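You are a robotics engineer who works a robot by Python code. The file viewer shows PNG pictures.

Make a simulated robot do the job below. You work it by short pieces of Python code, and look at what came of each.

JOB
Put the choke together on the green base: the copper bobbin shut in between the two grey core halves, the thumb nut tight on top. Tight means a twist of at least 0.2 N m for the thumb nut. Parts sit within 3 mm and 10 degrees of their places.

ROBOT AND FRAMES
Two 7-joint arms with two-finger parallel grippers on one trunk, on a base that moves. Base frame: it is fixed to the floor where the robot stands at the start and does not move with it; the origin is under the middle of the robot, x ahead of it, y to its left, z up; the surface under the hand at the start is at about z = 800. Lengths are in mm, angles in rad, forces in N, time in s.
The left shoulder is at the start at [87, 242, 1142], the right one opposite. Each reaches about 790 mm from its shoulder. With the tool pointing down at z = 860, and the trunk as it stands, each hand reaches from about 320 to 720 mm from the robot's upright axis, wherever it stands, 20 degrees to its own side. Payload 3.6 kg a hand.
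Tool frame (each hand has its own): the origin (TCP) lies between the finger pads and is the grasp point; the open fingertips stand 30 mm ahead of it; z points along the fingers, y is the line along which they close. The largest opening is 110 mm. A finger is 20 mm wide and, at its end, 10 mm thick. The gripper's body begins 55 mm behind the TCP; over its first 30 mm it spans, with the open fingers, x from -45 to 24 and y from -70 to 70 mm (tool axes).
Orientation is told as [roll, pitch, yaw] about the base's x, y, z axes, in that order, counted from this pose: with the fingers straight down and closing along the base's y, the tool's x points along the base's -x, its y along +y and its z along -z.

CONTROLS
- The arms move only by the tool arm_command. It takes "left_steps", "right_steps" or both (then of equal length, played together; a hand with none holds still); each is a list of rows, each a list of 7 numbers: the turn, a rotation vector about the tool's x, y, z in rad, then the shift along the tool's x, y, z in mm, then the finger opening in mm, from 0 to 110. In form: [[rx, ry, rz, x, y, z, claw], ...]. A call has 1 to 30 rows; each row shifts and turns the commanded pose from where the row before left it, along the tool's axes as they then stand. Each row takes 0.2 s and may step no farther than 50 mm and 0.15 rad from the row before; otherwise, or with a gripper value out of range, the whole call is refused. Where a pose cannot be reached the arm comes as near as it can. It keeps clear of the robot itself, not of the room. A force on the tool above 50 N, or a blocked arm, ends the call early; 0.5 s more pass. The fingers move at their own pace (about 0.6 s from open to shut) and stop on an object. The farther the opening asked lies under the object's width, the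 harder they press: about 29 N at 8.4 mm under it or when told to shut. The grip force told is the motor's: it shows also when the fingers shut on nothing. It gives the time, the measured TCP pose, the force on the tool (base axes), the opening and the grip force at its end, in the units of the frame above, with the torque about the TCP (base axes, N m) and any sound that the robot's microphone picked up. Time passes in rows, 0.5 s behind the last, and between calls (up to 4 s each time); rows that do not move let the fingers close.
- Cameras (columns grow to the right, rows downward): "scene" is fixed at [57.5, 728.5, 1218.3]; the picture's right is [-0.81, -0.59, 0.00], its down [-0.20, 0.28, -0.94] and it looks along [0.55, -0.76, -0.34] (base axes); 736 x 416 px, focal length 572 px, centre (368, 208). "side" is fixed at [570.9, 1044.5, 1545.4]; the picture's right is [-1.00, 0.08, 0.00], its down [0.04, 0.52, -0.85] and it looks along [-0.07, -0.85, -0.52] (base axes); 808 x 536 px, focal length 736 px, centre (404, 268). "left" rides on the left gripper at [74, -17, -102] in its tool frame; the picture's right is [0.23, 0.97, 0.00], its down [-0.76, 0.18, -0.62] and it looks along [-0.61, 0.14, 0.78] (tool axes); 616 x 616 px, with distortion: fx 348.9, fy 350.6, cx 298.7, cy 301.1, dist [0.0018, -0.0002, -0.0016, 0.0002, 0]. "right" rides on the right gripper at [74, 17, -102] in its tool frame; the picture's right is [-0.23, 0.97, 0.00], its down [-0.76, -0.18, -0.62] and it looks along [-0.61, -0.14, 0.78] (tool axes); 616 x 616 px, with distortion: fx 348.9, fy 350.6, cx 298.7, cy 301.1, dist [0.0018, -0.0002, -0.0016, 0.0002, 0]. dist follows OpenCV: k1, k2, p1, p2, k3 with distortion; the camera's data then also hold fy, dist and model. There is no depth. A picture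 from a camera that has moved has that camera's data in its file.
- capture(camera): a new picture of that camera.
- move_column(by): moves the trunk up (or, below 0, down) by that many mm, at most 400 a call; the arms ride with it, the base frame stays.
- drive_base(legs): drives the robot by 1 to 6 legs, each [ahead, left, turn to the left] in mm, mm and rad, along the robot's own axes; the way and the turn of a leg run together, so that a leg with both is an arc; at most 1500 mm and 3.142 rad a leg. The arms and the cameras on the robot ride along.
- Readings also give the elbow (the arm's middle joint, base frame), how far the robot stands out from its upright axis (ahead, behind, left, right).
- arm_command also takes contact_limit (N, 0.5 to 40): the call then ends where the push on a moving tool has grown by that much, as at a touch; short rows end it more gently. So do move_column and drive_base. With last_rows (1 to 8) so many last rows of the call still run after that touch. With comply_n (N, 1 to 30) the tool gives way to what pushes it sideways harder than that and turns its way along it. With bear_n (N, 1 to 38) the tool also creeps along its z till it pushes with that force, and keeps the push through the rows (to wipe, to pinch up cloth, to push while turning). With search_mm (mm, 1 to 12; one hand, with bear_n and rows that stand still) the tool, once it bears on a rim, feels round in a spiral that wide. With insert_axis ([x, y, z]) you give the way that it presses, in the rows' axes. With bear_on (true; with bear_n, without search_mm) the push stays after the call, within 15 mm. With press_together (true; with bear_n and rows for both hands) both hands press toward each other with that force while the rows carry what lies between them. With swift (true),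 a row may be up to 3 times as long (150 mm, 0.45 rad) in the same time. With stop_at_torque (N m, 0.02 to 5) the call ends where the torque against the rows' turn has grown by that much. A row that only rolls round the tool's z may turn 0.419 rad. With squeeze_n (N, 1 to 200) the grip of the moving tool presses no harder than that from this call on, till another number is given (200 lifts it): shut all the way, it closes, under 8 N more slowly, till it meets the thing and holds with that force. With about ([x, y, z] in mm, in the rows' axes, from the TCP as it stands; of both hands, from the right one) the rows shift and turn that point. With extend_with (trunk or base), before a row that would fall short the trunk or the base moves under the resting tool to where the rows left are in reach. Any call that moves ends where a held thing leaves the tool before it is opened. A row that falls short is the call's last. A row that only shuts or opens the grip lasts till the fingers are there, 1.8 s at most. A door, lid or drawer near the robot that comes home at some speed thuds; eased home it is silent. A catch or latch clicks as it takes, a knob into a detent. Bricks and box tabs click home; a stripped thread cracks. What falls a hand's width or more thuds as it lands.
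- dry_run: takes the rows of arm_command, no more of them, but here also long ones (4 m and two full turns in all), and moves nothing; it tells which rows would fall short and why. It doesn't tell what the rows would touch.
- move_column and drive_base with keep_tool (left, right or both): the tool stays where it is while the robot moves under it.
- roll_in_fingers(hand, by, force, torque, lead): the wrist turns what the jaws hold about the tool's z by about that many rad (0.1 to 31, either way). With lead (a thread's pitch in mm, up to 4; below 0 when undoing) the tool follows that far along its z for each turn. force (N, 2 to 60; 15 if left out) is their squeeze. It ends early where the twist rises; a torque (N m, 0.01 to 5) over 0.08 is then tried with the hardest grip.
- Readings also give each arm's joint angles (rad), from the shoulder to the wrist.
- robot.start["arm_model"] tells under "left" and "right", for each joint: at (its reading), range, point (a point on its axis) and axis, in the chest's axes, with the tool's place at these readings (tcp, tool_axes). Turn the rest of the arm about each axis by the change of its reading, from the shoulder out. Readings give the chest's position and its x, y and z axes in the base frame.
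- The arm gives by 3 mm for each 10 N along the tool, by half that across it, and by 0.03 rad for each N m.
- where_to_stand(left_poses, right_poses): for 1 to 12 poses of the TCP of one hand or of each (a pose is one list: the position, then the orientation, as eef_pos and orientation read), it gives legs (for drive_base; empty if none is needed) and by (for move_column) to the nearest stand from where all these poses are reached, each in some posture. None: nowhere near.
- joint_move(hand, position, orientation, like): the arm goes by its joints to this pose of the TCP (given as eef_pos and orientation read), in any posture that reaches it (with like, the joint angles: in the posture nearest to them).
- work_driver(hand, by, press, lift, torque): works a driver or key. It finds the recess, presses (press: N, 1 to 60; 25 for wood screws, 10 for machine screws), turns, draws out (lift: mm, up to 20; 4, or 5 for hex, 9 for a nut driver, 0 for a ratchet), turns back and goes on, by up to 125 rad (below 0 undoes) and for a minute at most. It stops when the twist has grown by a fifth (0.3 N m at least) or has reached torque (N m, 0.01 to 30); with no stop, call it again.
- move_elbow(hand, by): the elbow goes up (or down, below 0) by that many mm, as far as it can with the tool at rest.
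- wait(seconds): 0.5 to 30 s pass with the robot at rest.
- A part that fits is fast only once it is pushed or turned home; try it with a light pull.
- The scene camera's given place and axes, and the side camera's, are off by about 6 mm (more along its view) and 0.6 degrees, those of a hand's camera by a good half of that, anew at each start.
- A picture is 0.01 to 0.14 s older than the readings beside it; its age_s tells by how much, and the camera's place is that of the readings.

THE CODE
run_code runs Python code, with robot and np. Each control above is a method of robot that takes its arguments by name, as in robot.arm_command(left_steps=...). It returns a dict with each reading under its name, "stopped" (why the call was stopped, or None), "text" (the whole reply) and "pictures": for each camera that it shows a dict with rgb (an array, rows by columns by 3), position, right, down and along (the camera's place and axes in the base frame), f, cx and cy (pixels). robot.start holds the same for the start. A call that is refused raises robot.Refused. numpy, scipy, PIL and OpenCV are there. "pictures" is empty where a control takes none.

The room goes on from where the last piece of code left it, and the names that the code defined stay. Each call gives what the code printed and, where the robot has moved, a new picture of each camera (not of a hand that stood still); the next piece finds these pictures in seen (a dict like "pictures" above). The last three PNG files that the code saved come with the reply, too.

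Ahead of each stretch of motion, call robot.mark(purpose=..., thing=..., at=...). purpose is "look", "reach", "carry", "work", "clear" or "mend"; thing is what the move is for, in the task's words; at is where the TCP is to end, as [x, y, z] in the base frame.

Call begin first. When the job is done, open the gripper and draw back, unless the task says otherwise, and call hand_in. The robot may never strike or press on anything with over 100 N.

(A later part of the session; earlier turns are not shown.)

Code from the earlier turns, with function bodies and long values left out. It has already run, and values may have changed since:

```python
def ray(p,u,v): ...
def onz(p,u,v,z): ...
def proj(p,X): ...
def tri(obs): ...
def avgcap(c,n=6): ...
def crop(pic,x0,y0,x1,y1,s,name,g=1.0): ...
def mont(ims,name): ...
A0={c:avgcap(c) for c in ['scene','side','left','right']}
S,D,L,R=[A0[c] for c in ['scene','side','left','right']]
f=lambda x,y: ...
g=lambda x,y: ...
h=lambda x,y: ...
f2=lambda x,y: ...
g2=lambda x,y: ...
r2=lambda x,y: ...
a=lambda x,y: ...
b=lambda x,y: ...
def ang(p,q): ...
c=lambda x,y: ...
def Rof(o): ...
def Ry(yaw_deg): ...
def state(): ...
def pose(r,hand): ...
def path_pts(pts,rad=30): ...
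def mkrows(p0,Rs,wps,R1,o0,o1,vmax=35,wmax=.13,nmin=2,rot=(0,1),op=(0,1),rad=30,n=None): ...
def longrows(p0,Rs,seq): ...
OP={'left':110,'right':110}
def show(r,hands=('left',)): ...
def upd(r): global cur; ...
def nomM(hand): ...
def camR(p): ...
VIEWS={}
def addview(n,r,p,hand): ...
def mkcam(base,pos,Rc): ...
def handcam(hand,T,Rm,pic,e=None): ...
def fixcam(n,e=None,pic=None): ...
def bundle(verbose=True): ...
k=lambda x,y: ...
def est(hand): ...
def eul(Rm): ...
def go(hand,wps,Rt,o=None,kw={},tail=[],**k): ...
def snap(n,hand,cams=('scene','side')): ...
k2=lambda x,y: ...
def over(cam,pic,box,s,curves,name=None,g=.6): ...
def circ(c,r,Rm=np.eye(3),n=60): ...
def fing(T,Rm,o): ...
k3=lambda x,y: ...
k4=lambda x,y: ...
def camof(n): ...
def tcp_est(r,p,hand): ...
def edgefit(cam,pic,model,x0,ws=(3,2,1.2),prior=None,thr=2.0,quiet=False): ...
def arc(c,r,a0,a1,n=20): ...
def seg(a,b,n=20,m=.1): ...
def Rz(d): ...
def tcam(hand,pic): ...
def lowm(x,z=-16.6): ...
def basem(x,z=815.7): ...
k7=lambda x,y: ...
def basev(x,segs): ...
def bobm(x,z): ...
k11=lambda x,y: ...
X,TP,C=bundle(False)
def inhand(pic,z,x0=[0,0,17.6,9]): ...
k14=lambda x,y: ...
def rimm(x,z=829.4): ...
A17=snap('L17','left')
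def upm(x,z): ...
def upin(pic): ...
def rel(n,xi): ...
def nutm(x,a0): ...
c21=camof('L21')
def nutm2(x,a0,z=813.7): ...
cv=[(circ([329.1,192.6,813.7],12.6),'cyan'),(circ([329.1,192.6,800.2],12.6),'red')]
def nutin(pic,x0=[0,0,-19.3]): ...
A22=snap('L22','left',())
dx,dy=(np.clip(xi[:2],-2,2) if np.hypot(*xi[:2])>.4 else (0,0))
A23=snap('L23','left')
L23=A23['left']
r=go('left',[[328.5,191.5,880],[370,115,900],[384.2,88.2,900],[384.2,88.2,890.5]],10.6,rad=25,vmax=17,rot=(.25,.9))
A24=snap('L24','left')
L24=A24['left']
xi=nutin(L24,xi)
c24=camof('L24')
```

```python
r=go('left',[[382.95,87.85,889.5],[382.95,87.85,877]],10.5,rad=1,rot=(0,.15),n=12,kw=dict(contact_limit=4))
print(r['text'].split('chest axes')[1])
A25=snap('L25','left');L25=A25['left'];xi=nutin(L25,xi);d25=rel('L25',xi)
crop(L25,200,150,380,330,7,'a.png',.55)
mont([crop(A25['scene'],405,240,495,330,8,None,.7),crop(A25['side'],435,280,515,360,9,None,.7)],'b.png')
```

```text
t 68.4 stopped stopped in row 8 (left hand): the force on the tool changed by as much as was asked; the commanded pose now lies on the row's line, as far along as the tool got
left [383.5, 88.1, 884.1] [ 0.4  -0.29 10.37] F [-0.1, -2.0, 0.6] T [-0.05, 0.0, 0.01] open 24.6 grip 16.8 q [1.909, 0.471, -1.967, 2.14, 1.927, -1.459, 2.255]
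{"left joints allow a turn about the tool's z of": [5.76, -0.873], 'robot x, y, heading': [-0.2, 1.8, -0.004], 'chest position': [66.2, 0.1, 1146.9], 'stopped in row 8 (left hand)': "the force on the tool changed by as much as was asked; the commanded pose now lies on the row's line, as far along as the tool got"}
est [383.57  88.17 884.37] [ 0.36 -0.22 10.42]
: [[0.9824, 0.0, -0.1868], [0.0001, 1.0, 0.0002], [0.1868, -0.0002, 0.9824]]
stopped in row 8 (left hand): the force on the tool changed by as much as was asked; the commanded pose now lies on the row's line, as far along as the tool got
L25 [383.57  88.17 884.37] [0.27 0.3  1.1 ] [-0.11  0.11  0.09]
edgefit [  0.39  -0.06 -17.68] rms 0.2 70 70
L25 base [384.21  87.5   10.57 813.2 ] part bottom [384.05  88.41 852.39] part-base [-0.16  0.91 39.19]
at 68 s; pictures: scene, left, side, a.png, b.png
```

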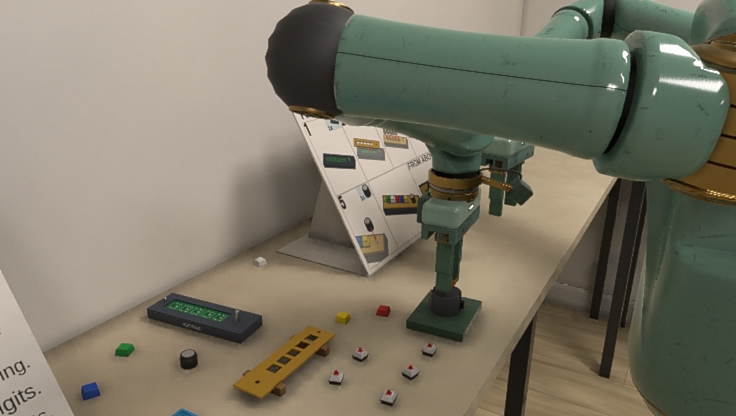

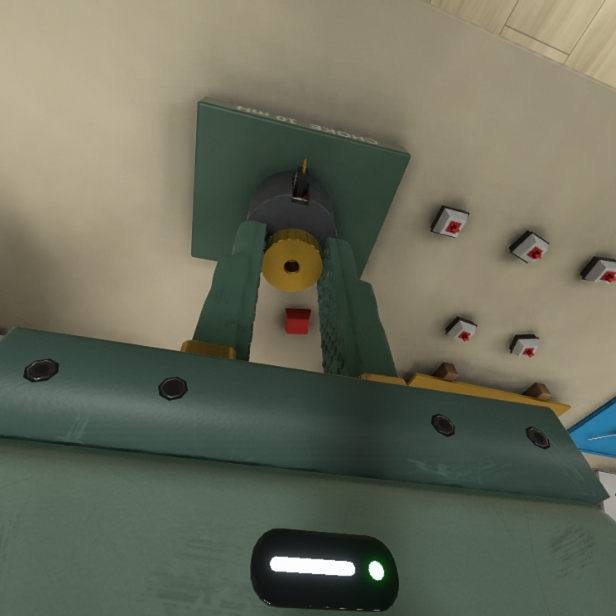

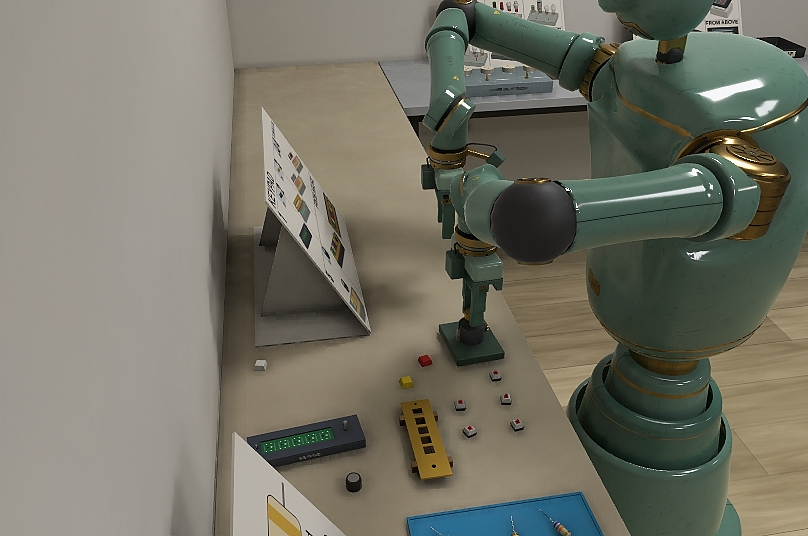

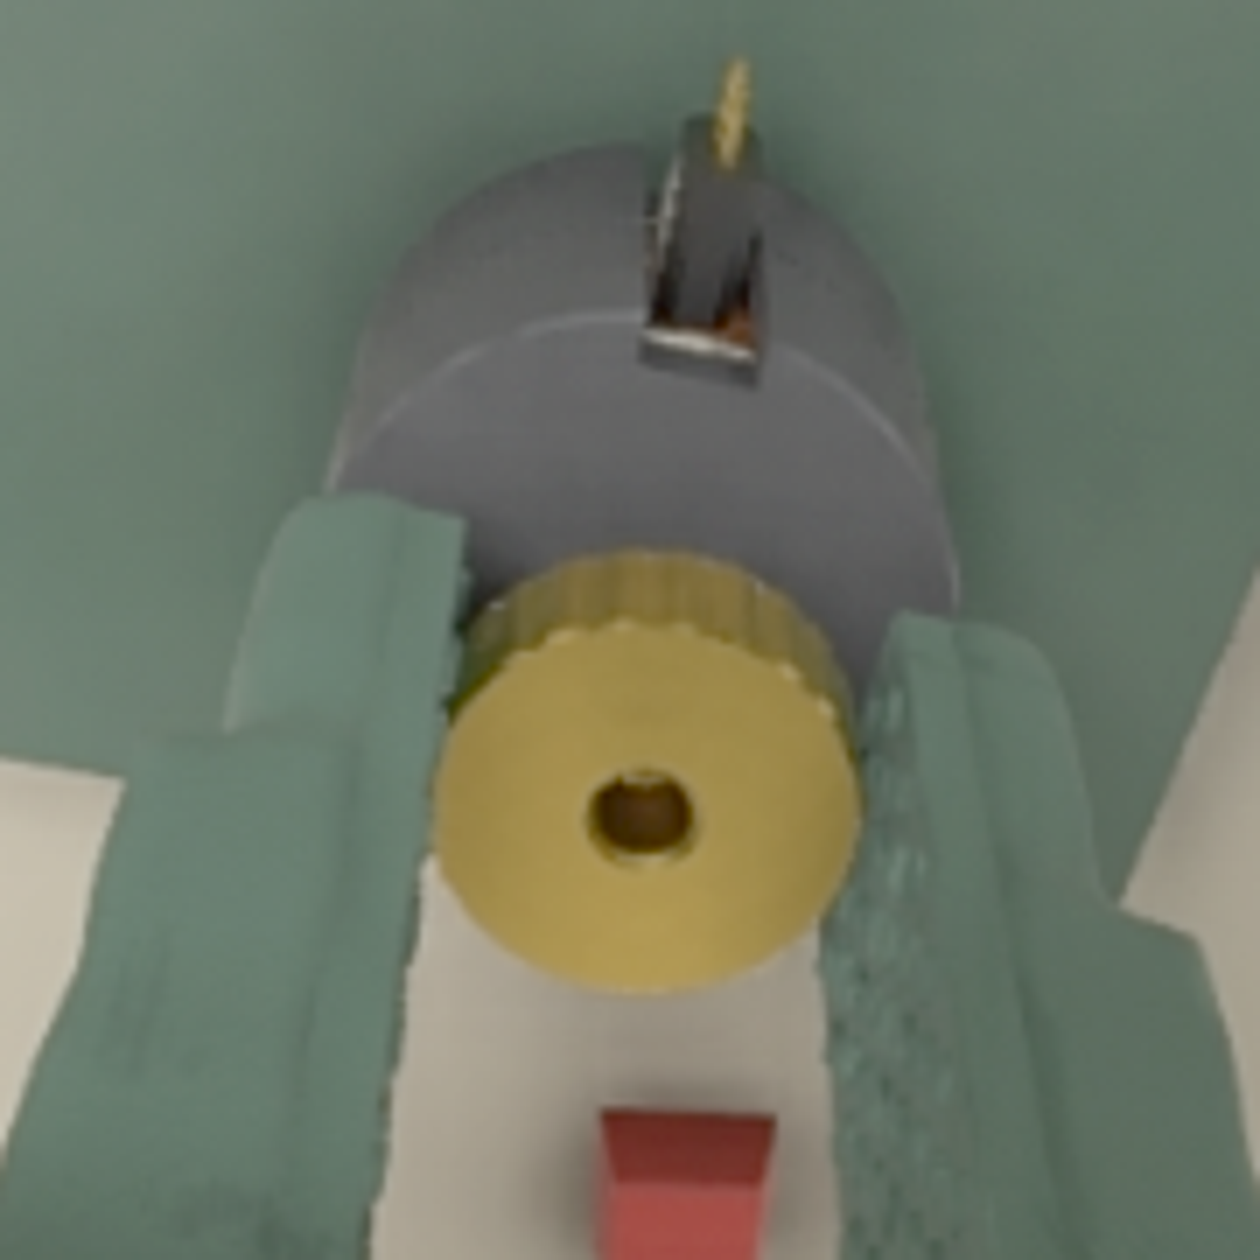

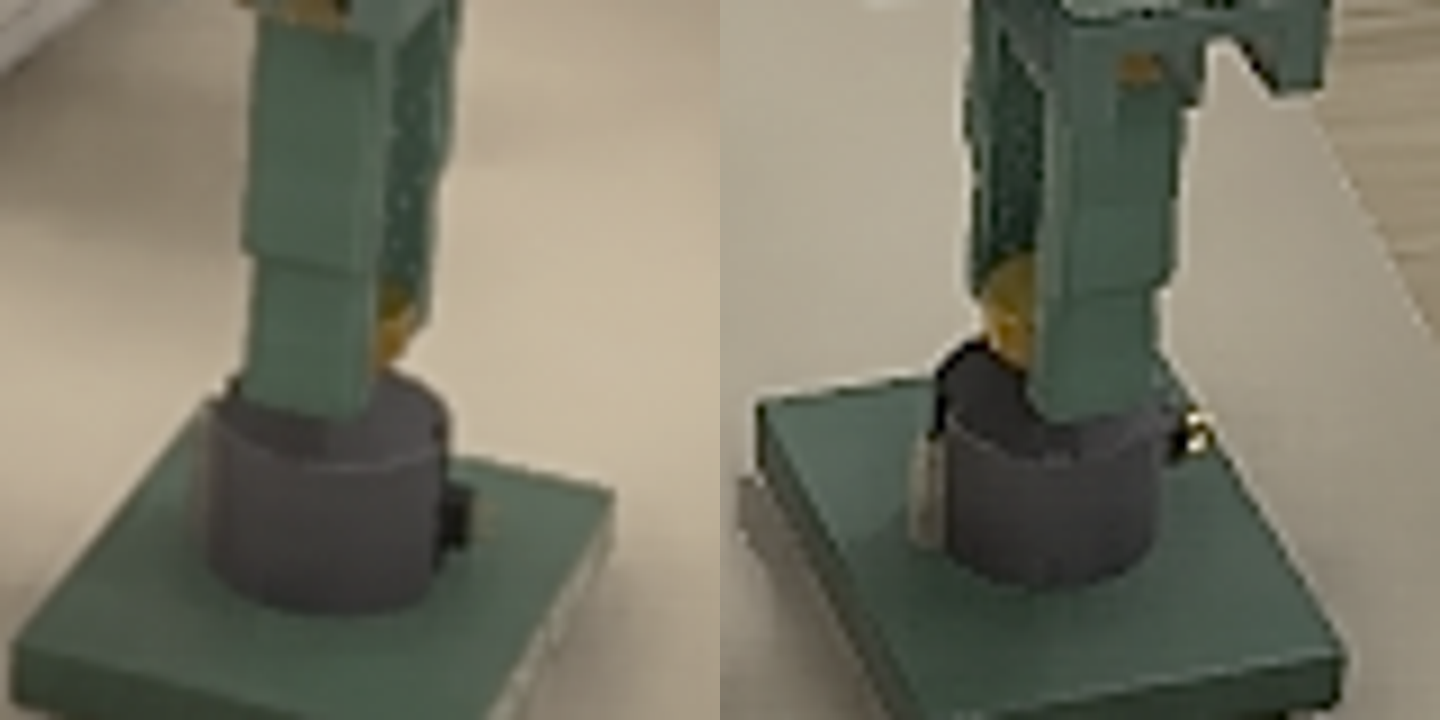

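```python
rows=[[0,0,0,0,-0.4,0,0]]+[[0,0,a_,0,0,0,0] for a_ in [.15,.3]+[.4]*10+[.3,.15]]
d=robot.dry_run(left_steps=rows);print(d['text'])
if 'every row' in d['text']:
    robot.mark(purpose='work',thing='thumb nut',at=[383.6,87.8,876])
    r=upd(robot.arm_command(left_steps=rows,bear_n=4,stop_at_torque=0.15));show(r);print(r['text'].split('chest axes')[1])
    A26=snap('L26','left');L26=A26['left'];xi=nutin(L26,xi)
    crop(L26,200,150,380,330,7,'a.png',.55)
    mont([crop(A26['scene'],405,240,495,330,8,None,.7),crop(A26['side'],435,280,515,360,9,None,.7)],'b.png')
```

```text
every row is in reach
t 71.9 stopped None
left [383.2, 89.0, 881.1] [ 0.   -0.17 89.78] F [1.5, -3.2, 4.0] T [-0.04, -0.01, 0.04] open 24.5 grip 16.4 q [1.445, 0.534, -1.494, 2.133, 1.967, -2.018, -2.468]
{"left joints allow a turn about the tool's z of": [0.873, -5.76], 'robot x, y, heading': [-0.2, 1.8, -0.004], 'chest position': [66.0, 0.1, 1147.0]}
: [[0.9824, 0.0002, -0.1866], [-0.0002, 1.0, 0.0003], [0.1866, -0.0003, 0.9824]]
L26 [382.93  88.51 880.79] [-1.08 -1.98 -1.24] [ 0.07 -0.07  0.04]
edgefit [ -1.62  -0.35 -14.32] rms 0.6 49 70
at 72 s; pictures: scene, left, side, a.png, b.png
```

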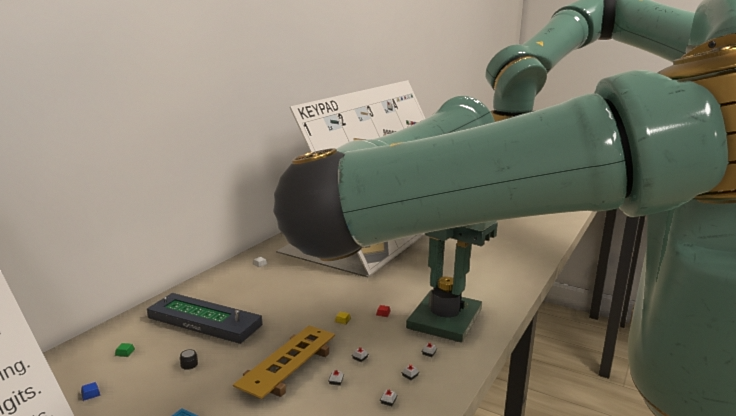

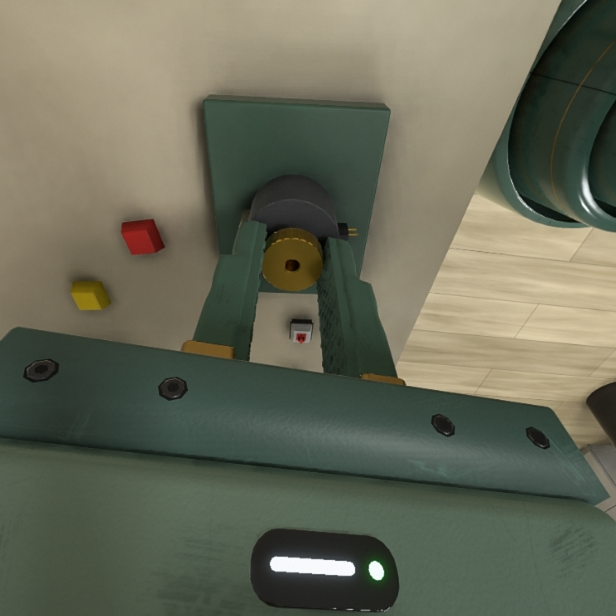

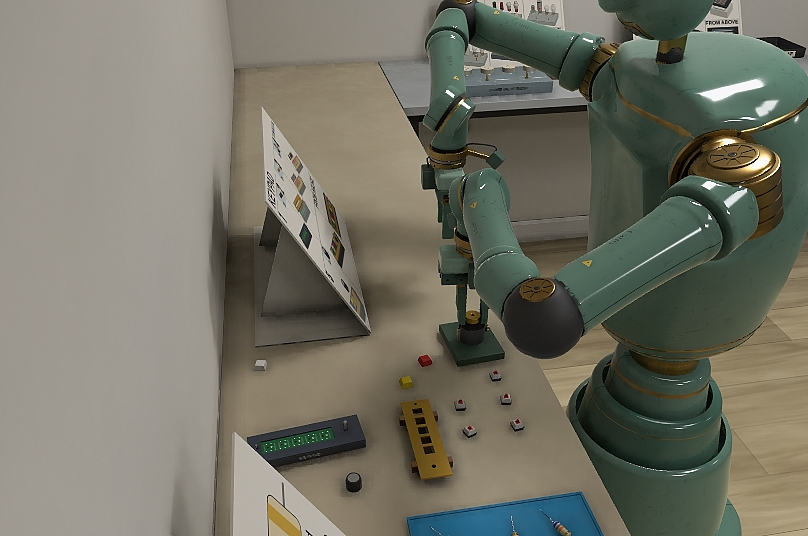

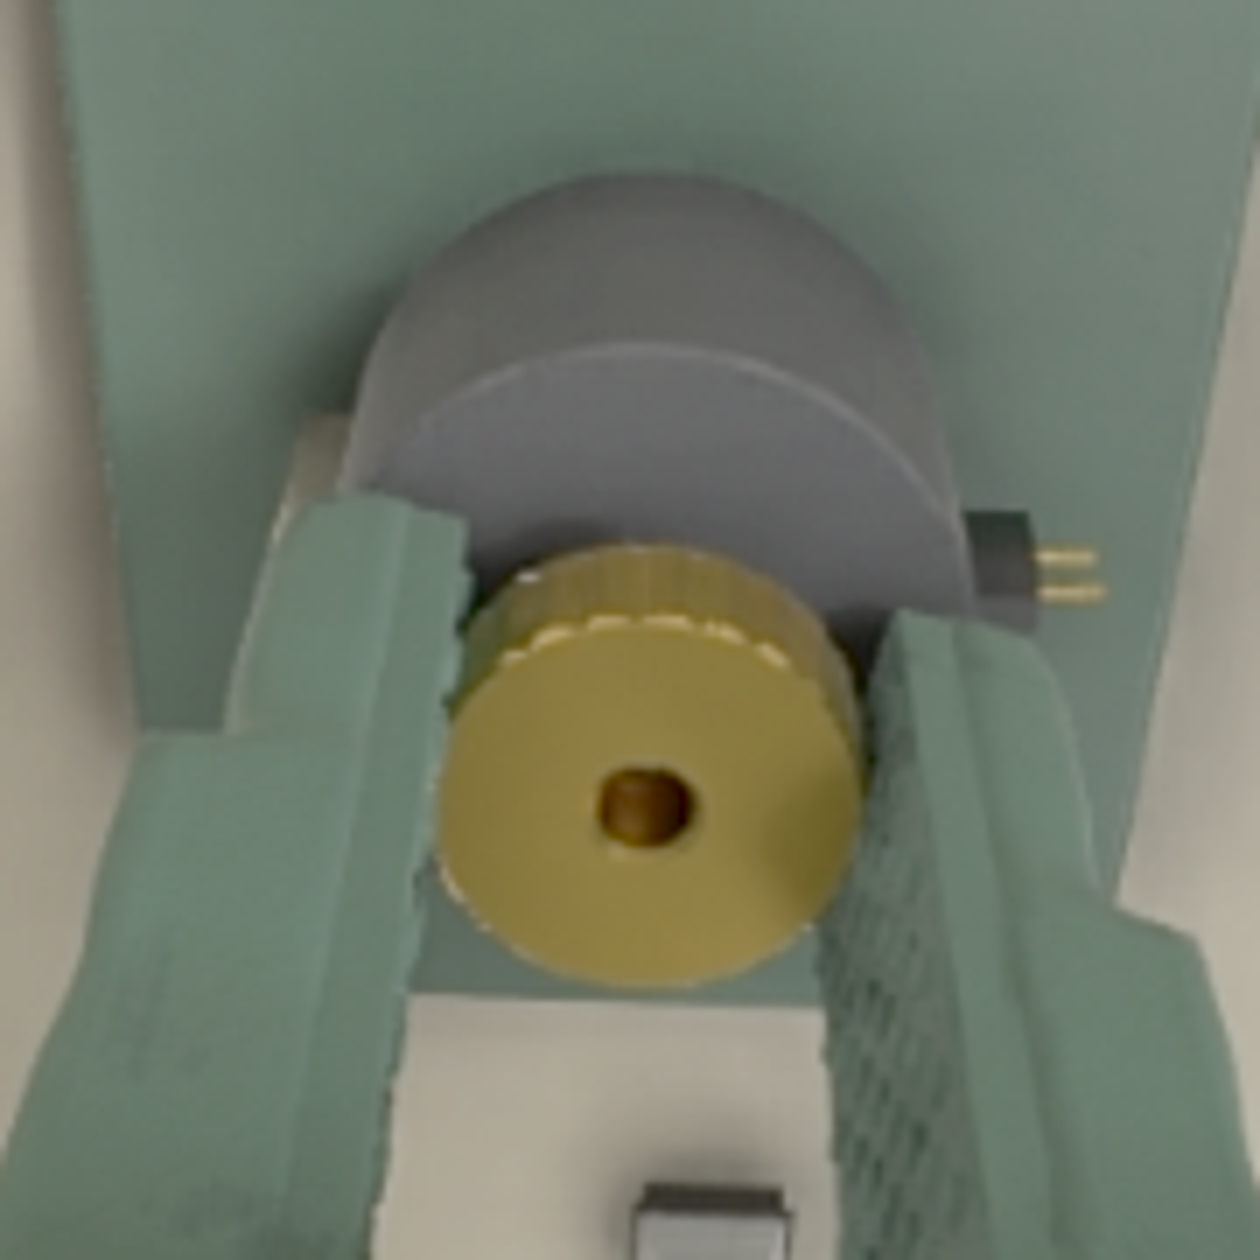

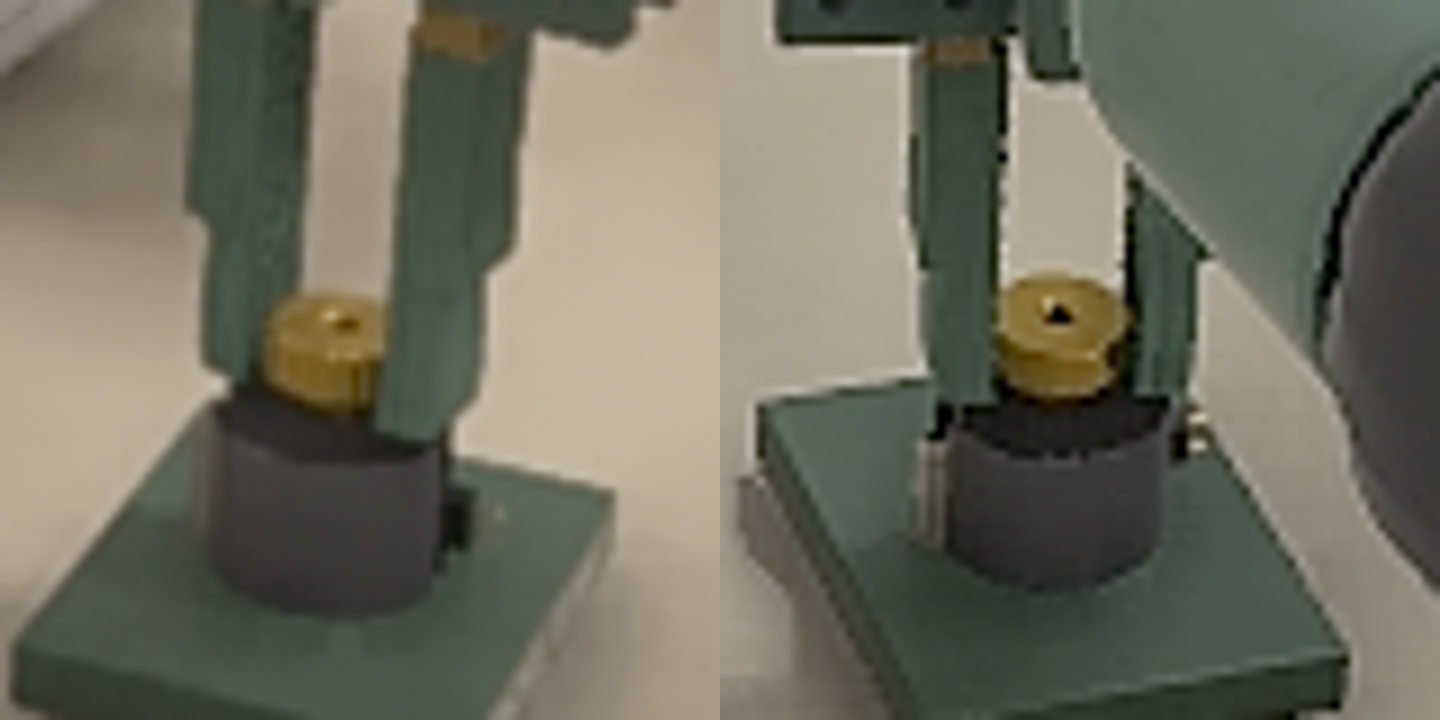

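```python
T,Rm=est('left');sh=Rm.T@np.array([.3,-.6,2.8])
rows=[[0,0,0,0,0,0,34],[0,0,0,*map(float,sh),34]]+[[0,0,-a_,0,0,0,34] for a_ in [.15,.3]+[.4]*6+[.3,.15]]
r=upd(robot.arm_command(left_steps=rows));OP['left']=34;show(r);print(r['left_elbow'])
A27=snap('L27','left');L27=A27['left']
def nutz(n,z0=863):
    c_=camof(n);pic=VIEWS[n]['pic'];a0=ang(c_['position'],[383.7,88])
    xc=edgefit(c_,pic,lambda x:[arc([x[0],x[1],844.2],21.1,a0+105,a0+255,40)],[383.7,88],ws=(4,2,1.5))
    xz=edgefit(c_,pic,lambda x:nutm2([xc[0],xc[1],12.58,8.6],a0,x[0]),[z0],ws=(5,3,1.5));return xc,xz
xc,xz=nutz('L27')
crop(L27,200,150,380,330,7,'a.png',.55)
mont([crop(A27['scene'],405,240,495,330,8,None,.7),crop(A27['side'],435,280,515,360,9,None,.7)],'b.png')
```

```text
t 74.8 stopped None
left [384.2, 88.4, 881.1] [  0.11   0.4  -80.96] F [0.1, 0.0, -0.2] T [0.0, 0.0, 0.02] open 33.4 grip 0.2 q [1.806, 0.494, -1.874, 2.133, 1.918, -1.569, 0.698]
{"left joints allow a turn about the tool's z of": [4.189, -2.443], 'robot x, y, heading': [-0.2, 1.8, -0.004], 'chest position': [67.7, -0.3, 1147.0]}
[373.8, 364.8, 1144.7]
L27 [383.74  88.1  880.87] [-1.83 -1.22 -0.92] [-0.12  0.04  0.17]
edgefit [384.56  88.02] rms 0.37 35 40
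edgefit [860.36] rms 0.69 59 70
at 75 s; pictures: scene, left, side, a.png, b.png
```

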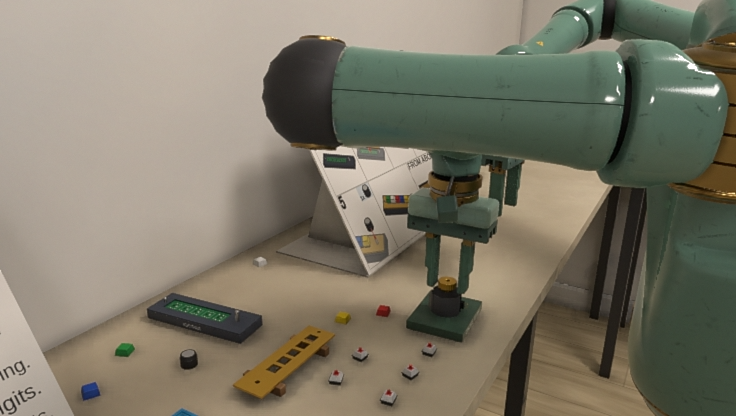

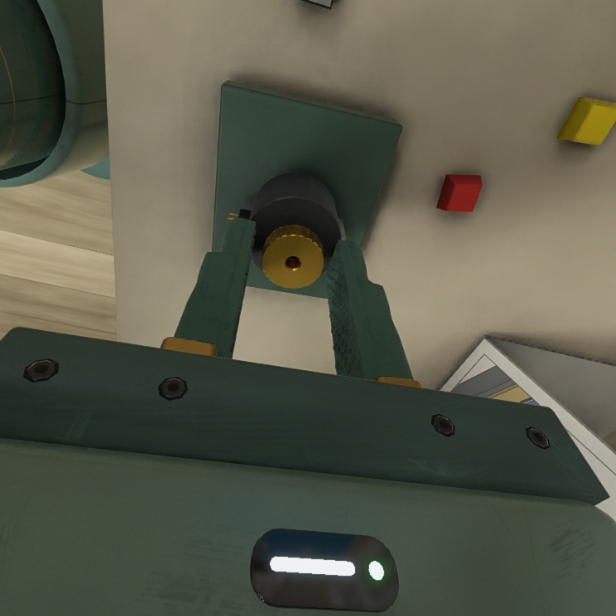

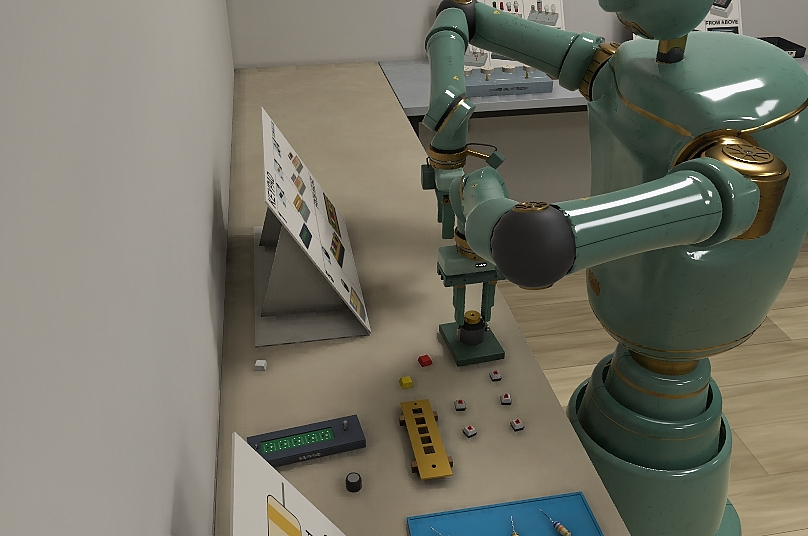

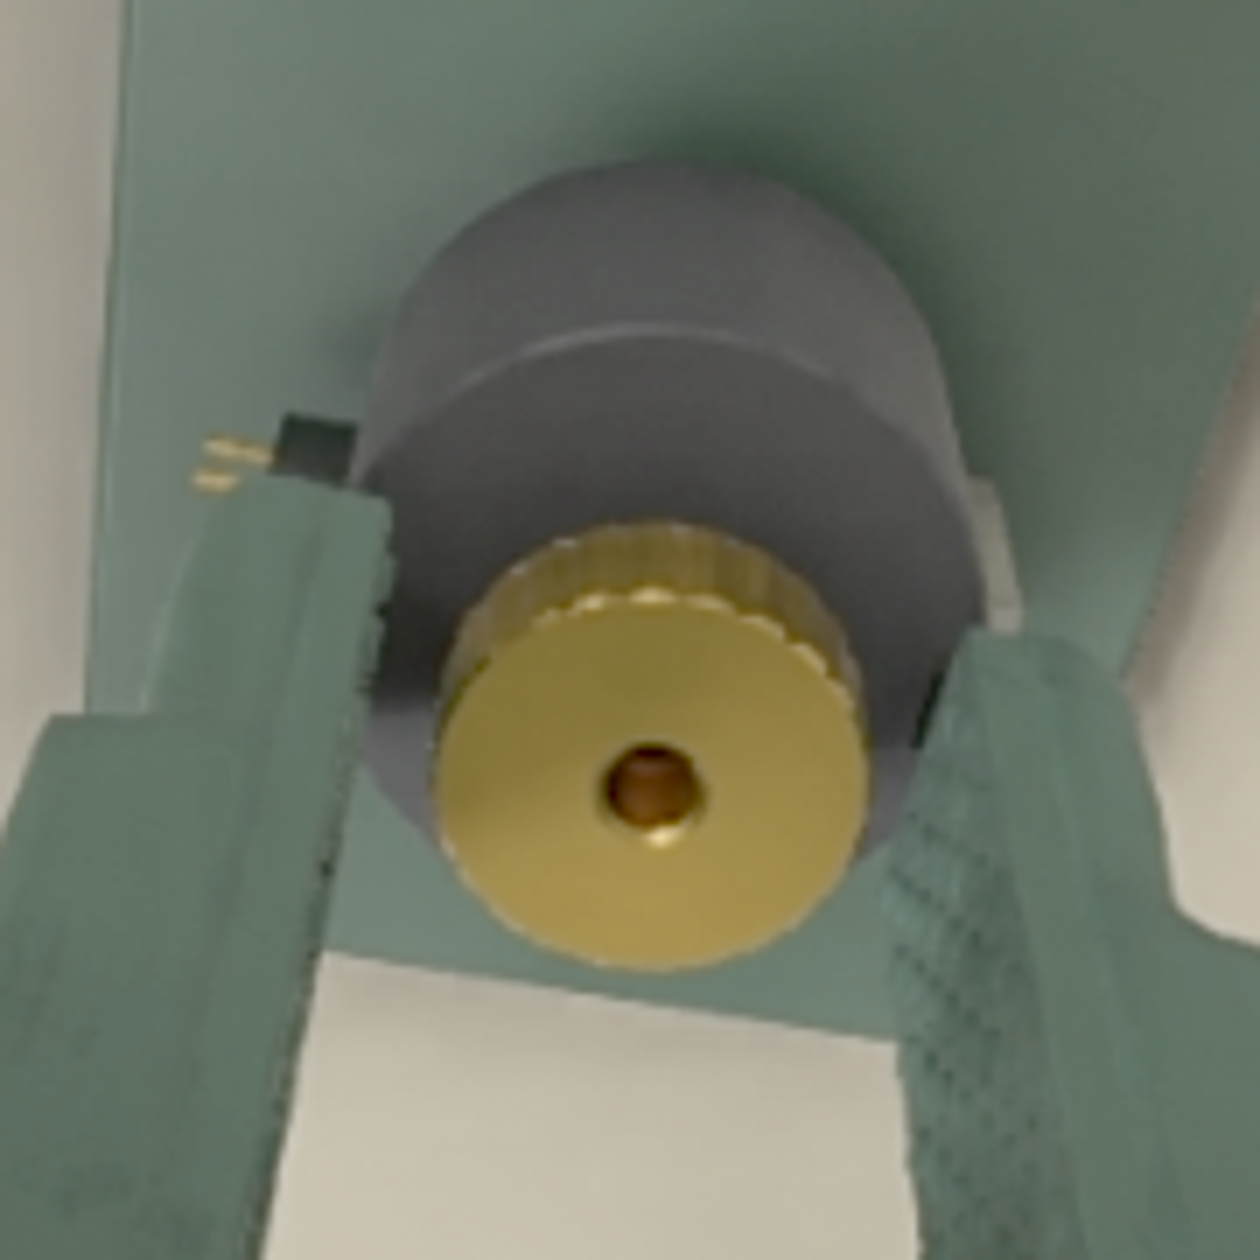

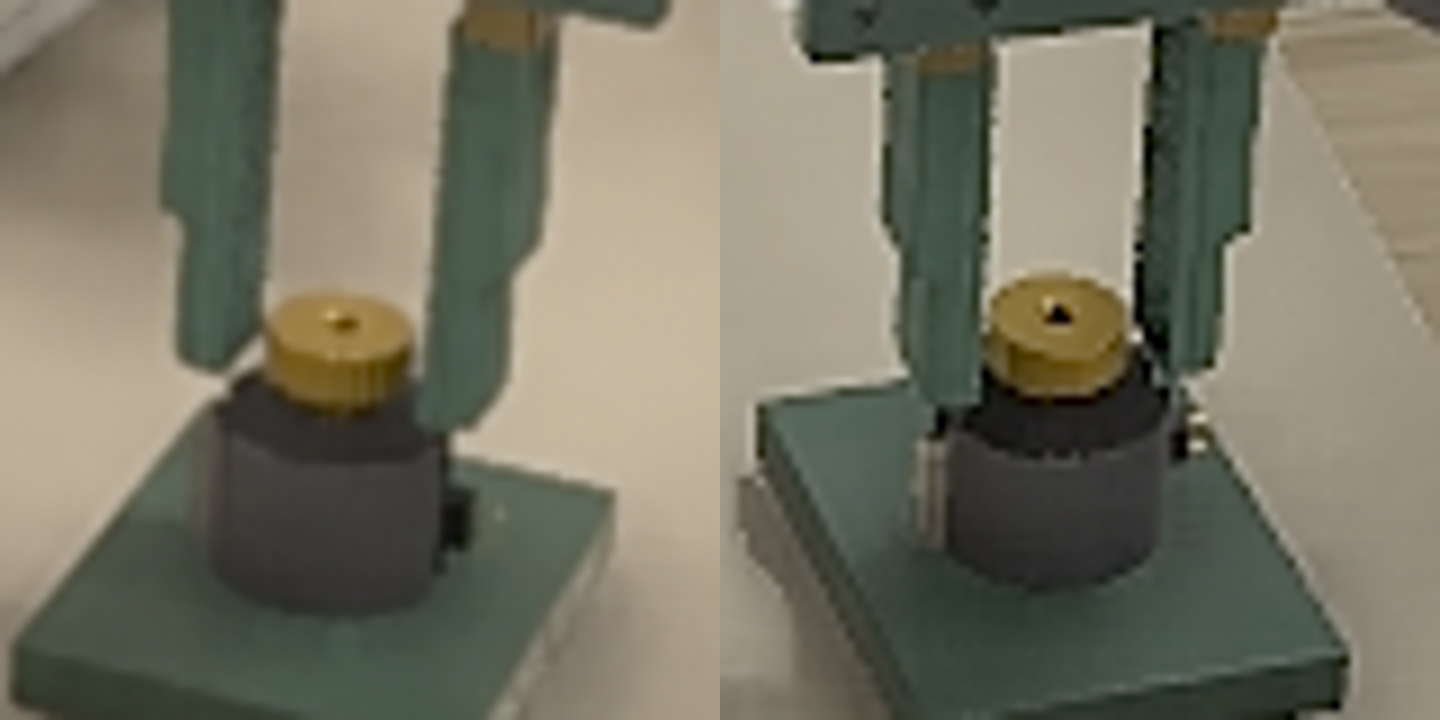

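```python
r=upd(robot.roll_in_fingers(hand='left',by=19,force=15,torque=0.3,lead=0.8));OP['left']=r['left_opening'];show(r);print(r['text'].split('chest axes')[1])
A28=snap('L28','left');L28=A28['left']
crop(L28,200,150,380,330,7,'a.png',.55)
mont([crop(A27['scene'],420,260,475,325,8,None,.7),crop(A28['scene'],420,260,475,325,8,None,.7),crop(A27['side'],450,295,495,355,9,None,.7),crop(A28['side'],450,295,495,355,9,None,.7)],'b.png')
```

```text
t 114.3 stopped None
left [384.3, 88.9, 880.0] [-0.23 -0.46 91.79] F [-0.1, 0.5, -0.1] T [0.01, -0.01, 0.02] open 38.8 grip 0.0 q [1.614, 0.532, -1.676, 2.135, 1.936, -1.81, -2.498]
{'robot x, y, heading': [-0.2, 1.8, -0.004], 'chest position': [67.7, -0.3, 1147.0], 'fingers rolled': 19.007, 'strokes': 7}
: [[0.9825, 0.0, -0.1862], [0.0, 1.0, 0.0], [0.1862, 0.0, 0.9825]]
fingers rolled: 19.007
strokes: 7
L28 [383.92  88.91 880.  ] [-1.53  0.05  0.02] [ 0.14 -0.    0.18]
at 114 s; pictures: scene, left, side, a.png, b.png
```

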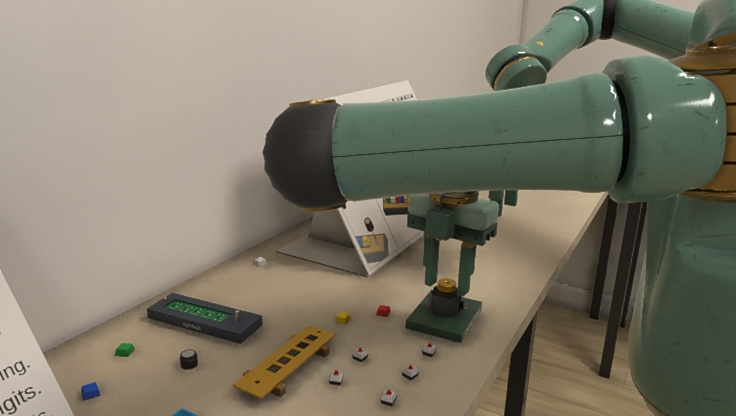

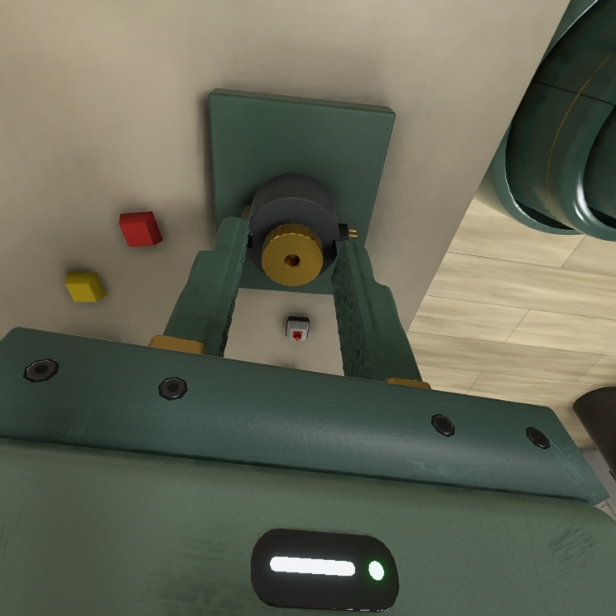

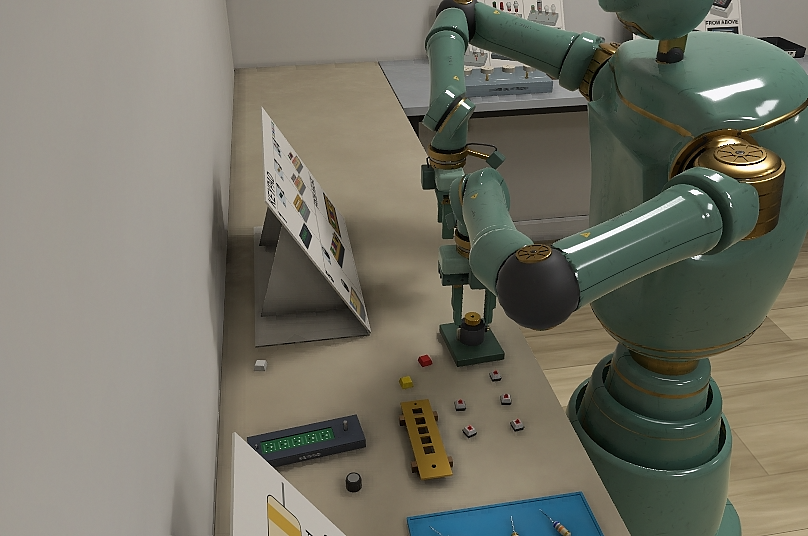

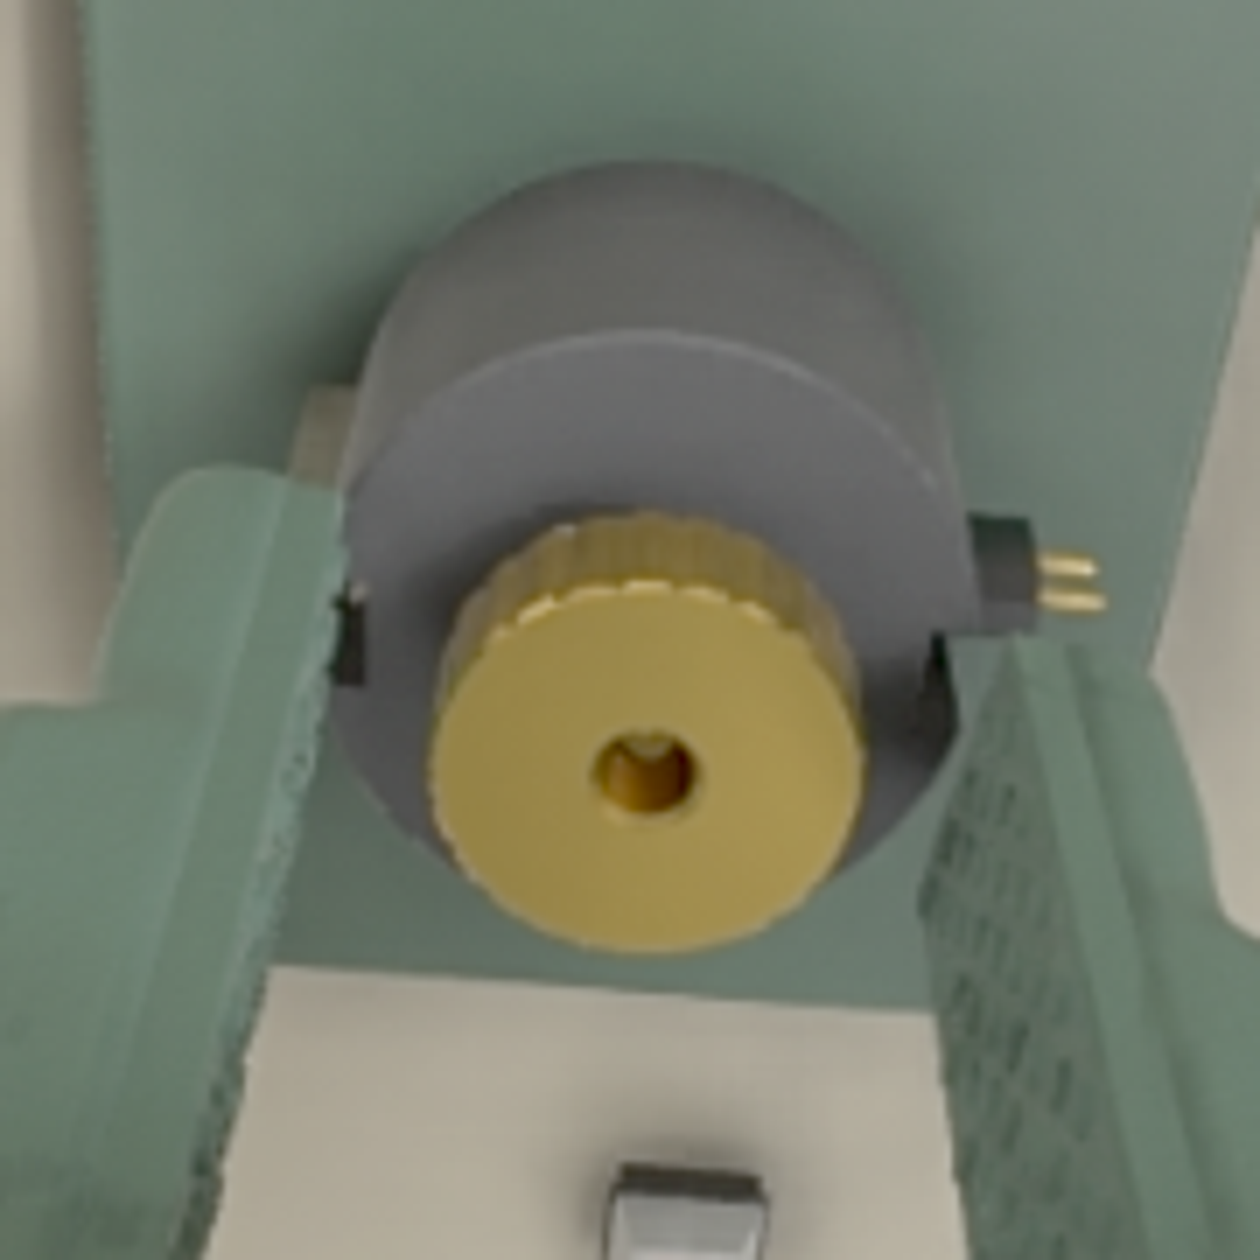

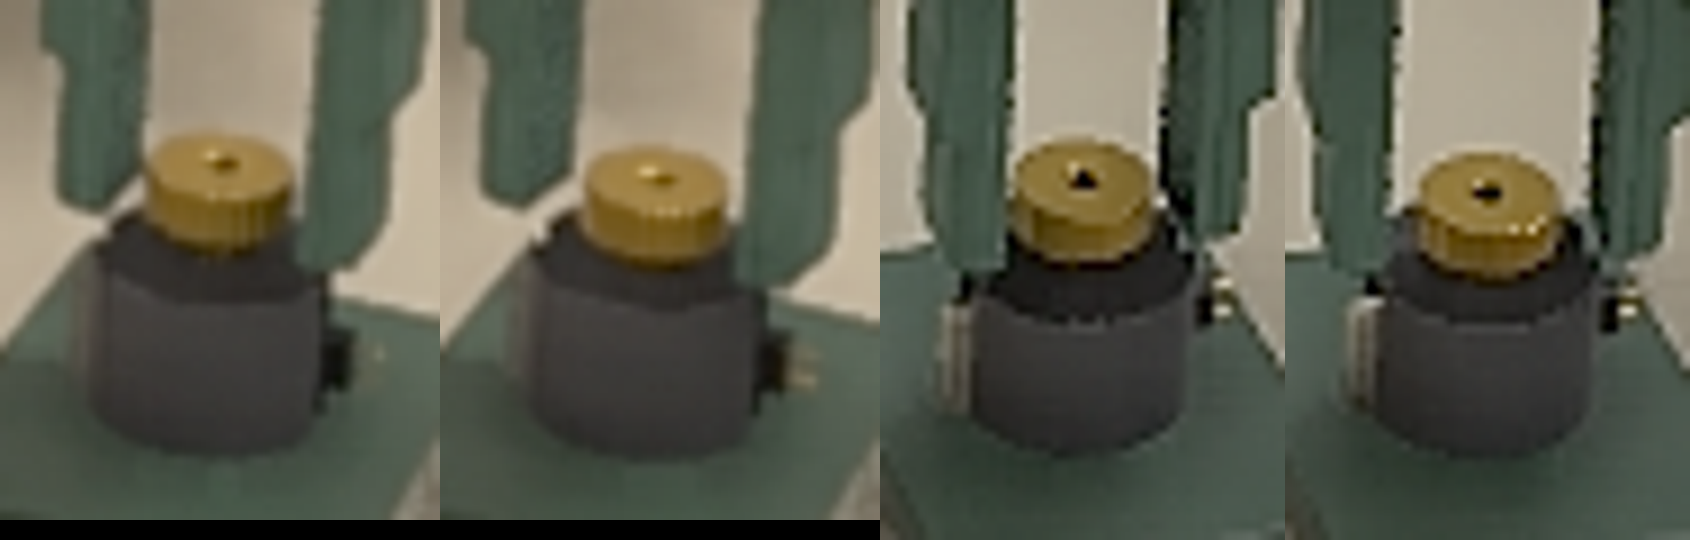

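```python
SGS=[((-35,50),(35,50)),((40,-10),(40,45)),((-35,-50),(-25,-50))]
for nm,A in(('start',A0),('A17',A17),('A27',A27),('A28',A28)):
    print(nm,edgefit(C['S'],A['scene'],lambda x:basev([*x,814.8],[((40,-10),(40,45)),((-38,-50),(-25,-50))])+basev([*x,800.3],[((-35,50),(35,50))]),[383.6,88.4,10.5],ws=(2,1.5),quiet=True),
     edgefit(C['D'],A['side'],lambda x:basev([*x,814.8],[((-40,0),(-40,45)),((38,-50),(25,-50))])+basev([*x,800.3],[((-35,50),(35,50)),((40,-45),(40,45))]),[383.6,88.4,10.5],ws=(2,1.5),quiet=True))
SG4=[((-35,-50),(35,-50)),((40,-45),(40,0)),((-40,-45),(-40,10)),((-18,50),(18,50))]
for n in('L26','L28'):edgefit(camof(n),VIEWS[n]['pic'],lambda x:basev(x,SG4),[383.6,88.4,10.5,814],ws=(4,2,1.5))
mont([crop(A27['scene'],400,280,490,350,9,None,.7),crop(A28['scene'],400,280,490,350,9,None,.7)],'b.png')
```

```text
start [383.73  85.18   8.79] [383.42  86.47  10.55]
A17 [383.67  85.2    8.74] [383.36  86.8   10.47]
A27 [383.35  85.37   8.97] [383.08  86.98  10.5 ]
A28 [383.34  86.28   8.19] [383.14  87.82   9.72]
edgefit [383.94  86.93  10.39 817.98] rms 0.87 79 100
edgefit [384.33  87.39   9.7  813.68] rms 0.23 65 100
at 114 s; pictures: b.png
```

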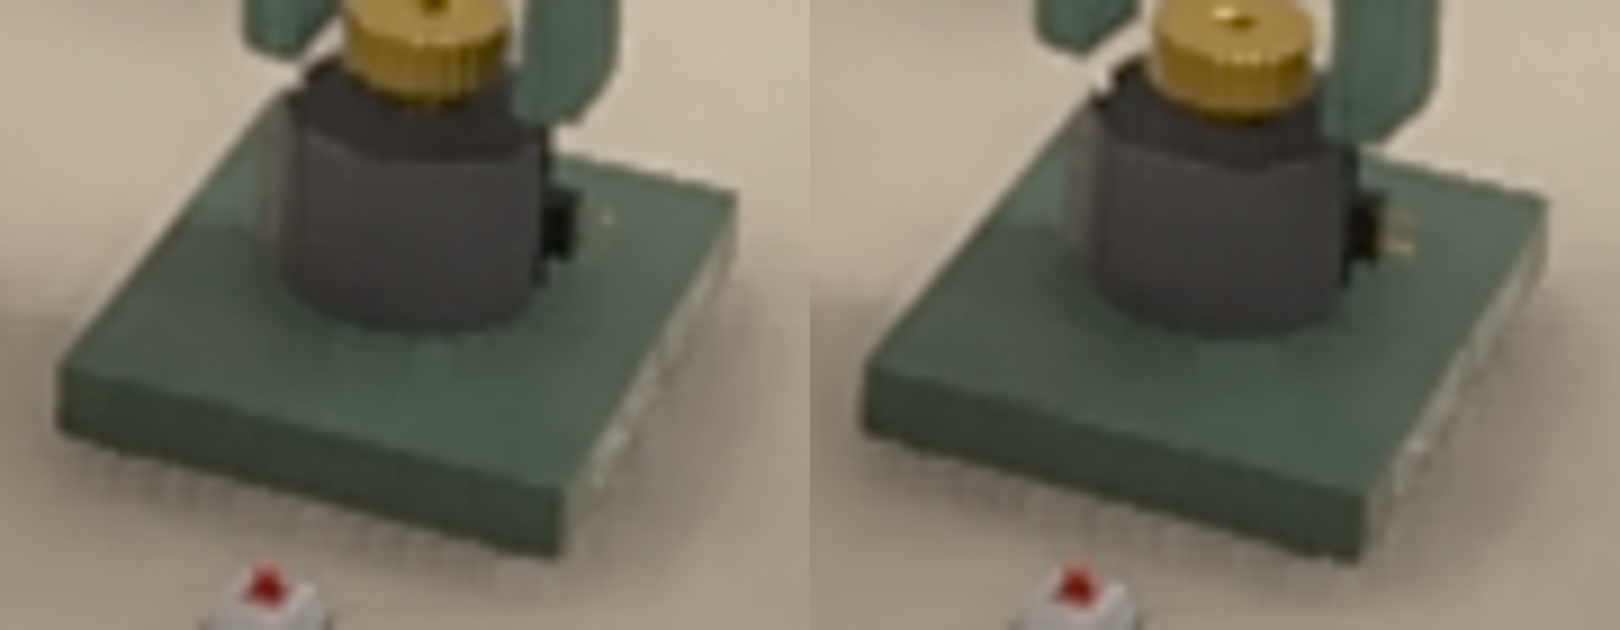

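```python
def back(sh_base,total=4.9):
    T,Rm=est('left');sh=Rm.T@np.array(sh_base,float)
    n=int(np.ceil((total-.9)/.4));an=[.15,.3]+[(total-.9)/n]*n+[.3,.15]
    rows=([[0,0,0,0,0,0,35]] if OP['left']<30 else [])+[[0,0,0,*map(float,sh),35]]+[[0,0,-a_,0,0,0,35] for a_ in an]+[[0,0,0,0,0,0,0]]
    r=upd(robot.arm_command(left_steps=rows,squeeze_n=14));OP['left']=0;show(r);return r
def stroke():
    rows=[[0,0,a_,0,0,0,0] for a_ in [0,.1,.2]+[.3]*14+[.25,.15]]
    r=upd(robot.arm_command(left_steps=rows,bear_n=8,stop_at_torque=0.1));show(r);print(r['text'].split('chest axes')[1]);return r
back([.5,-.6,0]);r=stroke()
A29=snap('L29','left');L29=A29['left']
def basechk(A):
    print(edgefit(C['S'],A['scene'],lambda x:basev([*x,814.8],[((40,-10),(40,45)),((-38,-50),(-25,-50))])+basev([*x,800.3],[((-35,50),(35,50))]),[383.4,86.3,8.2],ws=(4,2,1.5),quiet=True),
     edgefit(C['D'],A['side'],lambda x:basev([*x,814.8],[((-40,0),(-40,45)),((38,-50),(25,-50))])+basev([*x,800.3],[((-35,50),(35,50)),((40,-45),(40,45))]),[383.2,87.8,9.7],ws=(4,2,1.5),quiet=True))
basechk(A29)
crop(L29,200,150,380,330,7,'a.png',.55)
def cmp(Aa,Ab):mont([crop(Aa['scene'],420,260,475,325,8,None,.7),crop(Ab['scene'],420,260,475,325,8,None,.7),crop(Aa['side'],450,295,495,355,9,None,.7),crop(Ab['side'],450,295,495,355,9,None,.7)],'b.png')
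cmp(A28,A29)
```

```text
t 118.7 stopped None
left [384.5, 88.7, 879.5] [ 0.52 -0.34 12.66] F [-0.8, 1.1, 0.6] T [0.06, -0.01, 0.03] open 24.2 grip 12.7 q [2.101, 0.36, -2.194, 2.131, 1.918, -1.169, 2.204]
{"left joints allow a turn about the tool's z of": [5.411, -1.047], 'robot x, y, heading': [-0.2, 1.8, -0.004], 'chest position': [67.5, -0.2, 1147.0]}
t 121.7 stopped stopped in row 13 (left hand): the torque grew by the amount asked; the commanded pose is now the measured one
left [383.0, 88.0, 878.9] [  -0.52    0.46 -140.09] F [-1.4, 0.0, 0.7] T [0.02, 0.02, -0.04] open 24.2 grip 12.1 q [1.85, 0.48, -1.929, 2.131, 1.909, -1.511, -0.353]
{"left joints allow a turn about the tool's z of": [2.793, -3.665], 'robot x, y, heading': [-0.2, 1.8, -0.004], 'chest position': [67.5, -0.3, 1146.9], 'stopped in row 13 (left hand)': 'the torque grew by the amount asked; the commanded pose is now the measured one'}
: [[0.9825, -0.0001, -0.186], [0.0001, 1.0, 0.0], [0.186, 0.0, 0.9825]]
stopped in row 13 (left hand): the torque grew by the amount asked; the commanded pose is now the measured one
L29 [383.1   88.07 878.87] [ 0.39  0.29 -0.13] [-0.03 -0.01  0.07]
[383.16  86.38   7.73] [383.12  87.93   9.79]
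at 122 s; pictures: scene, left, side, a.png, b.png
```

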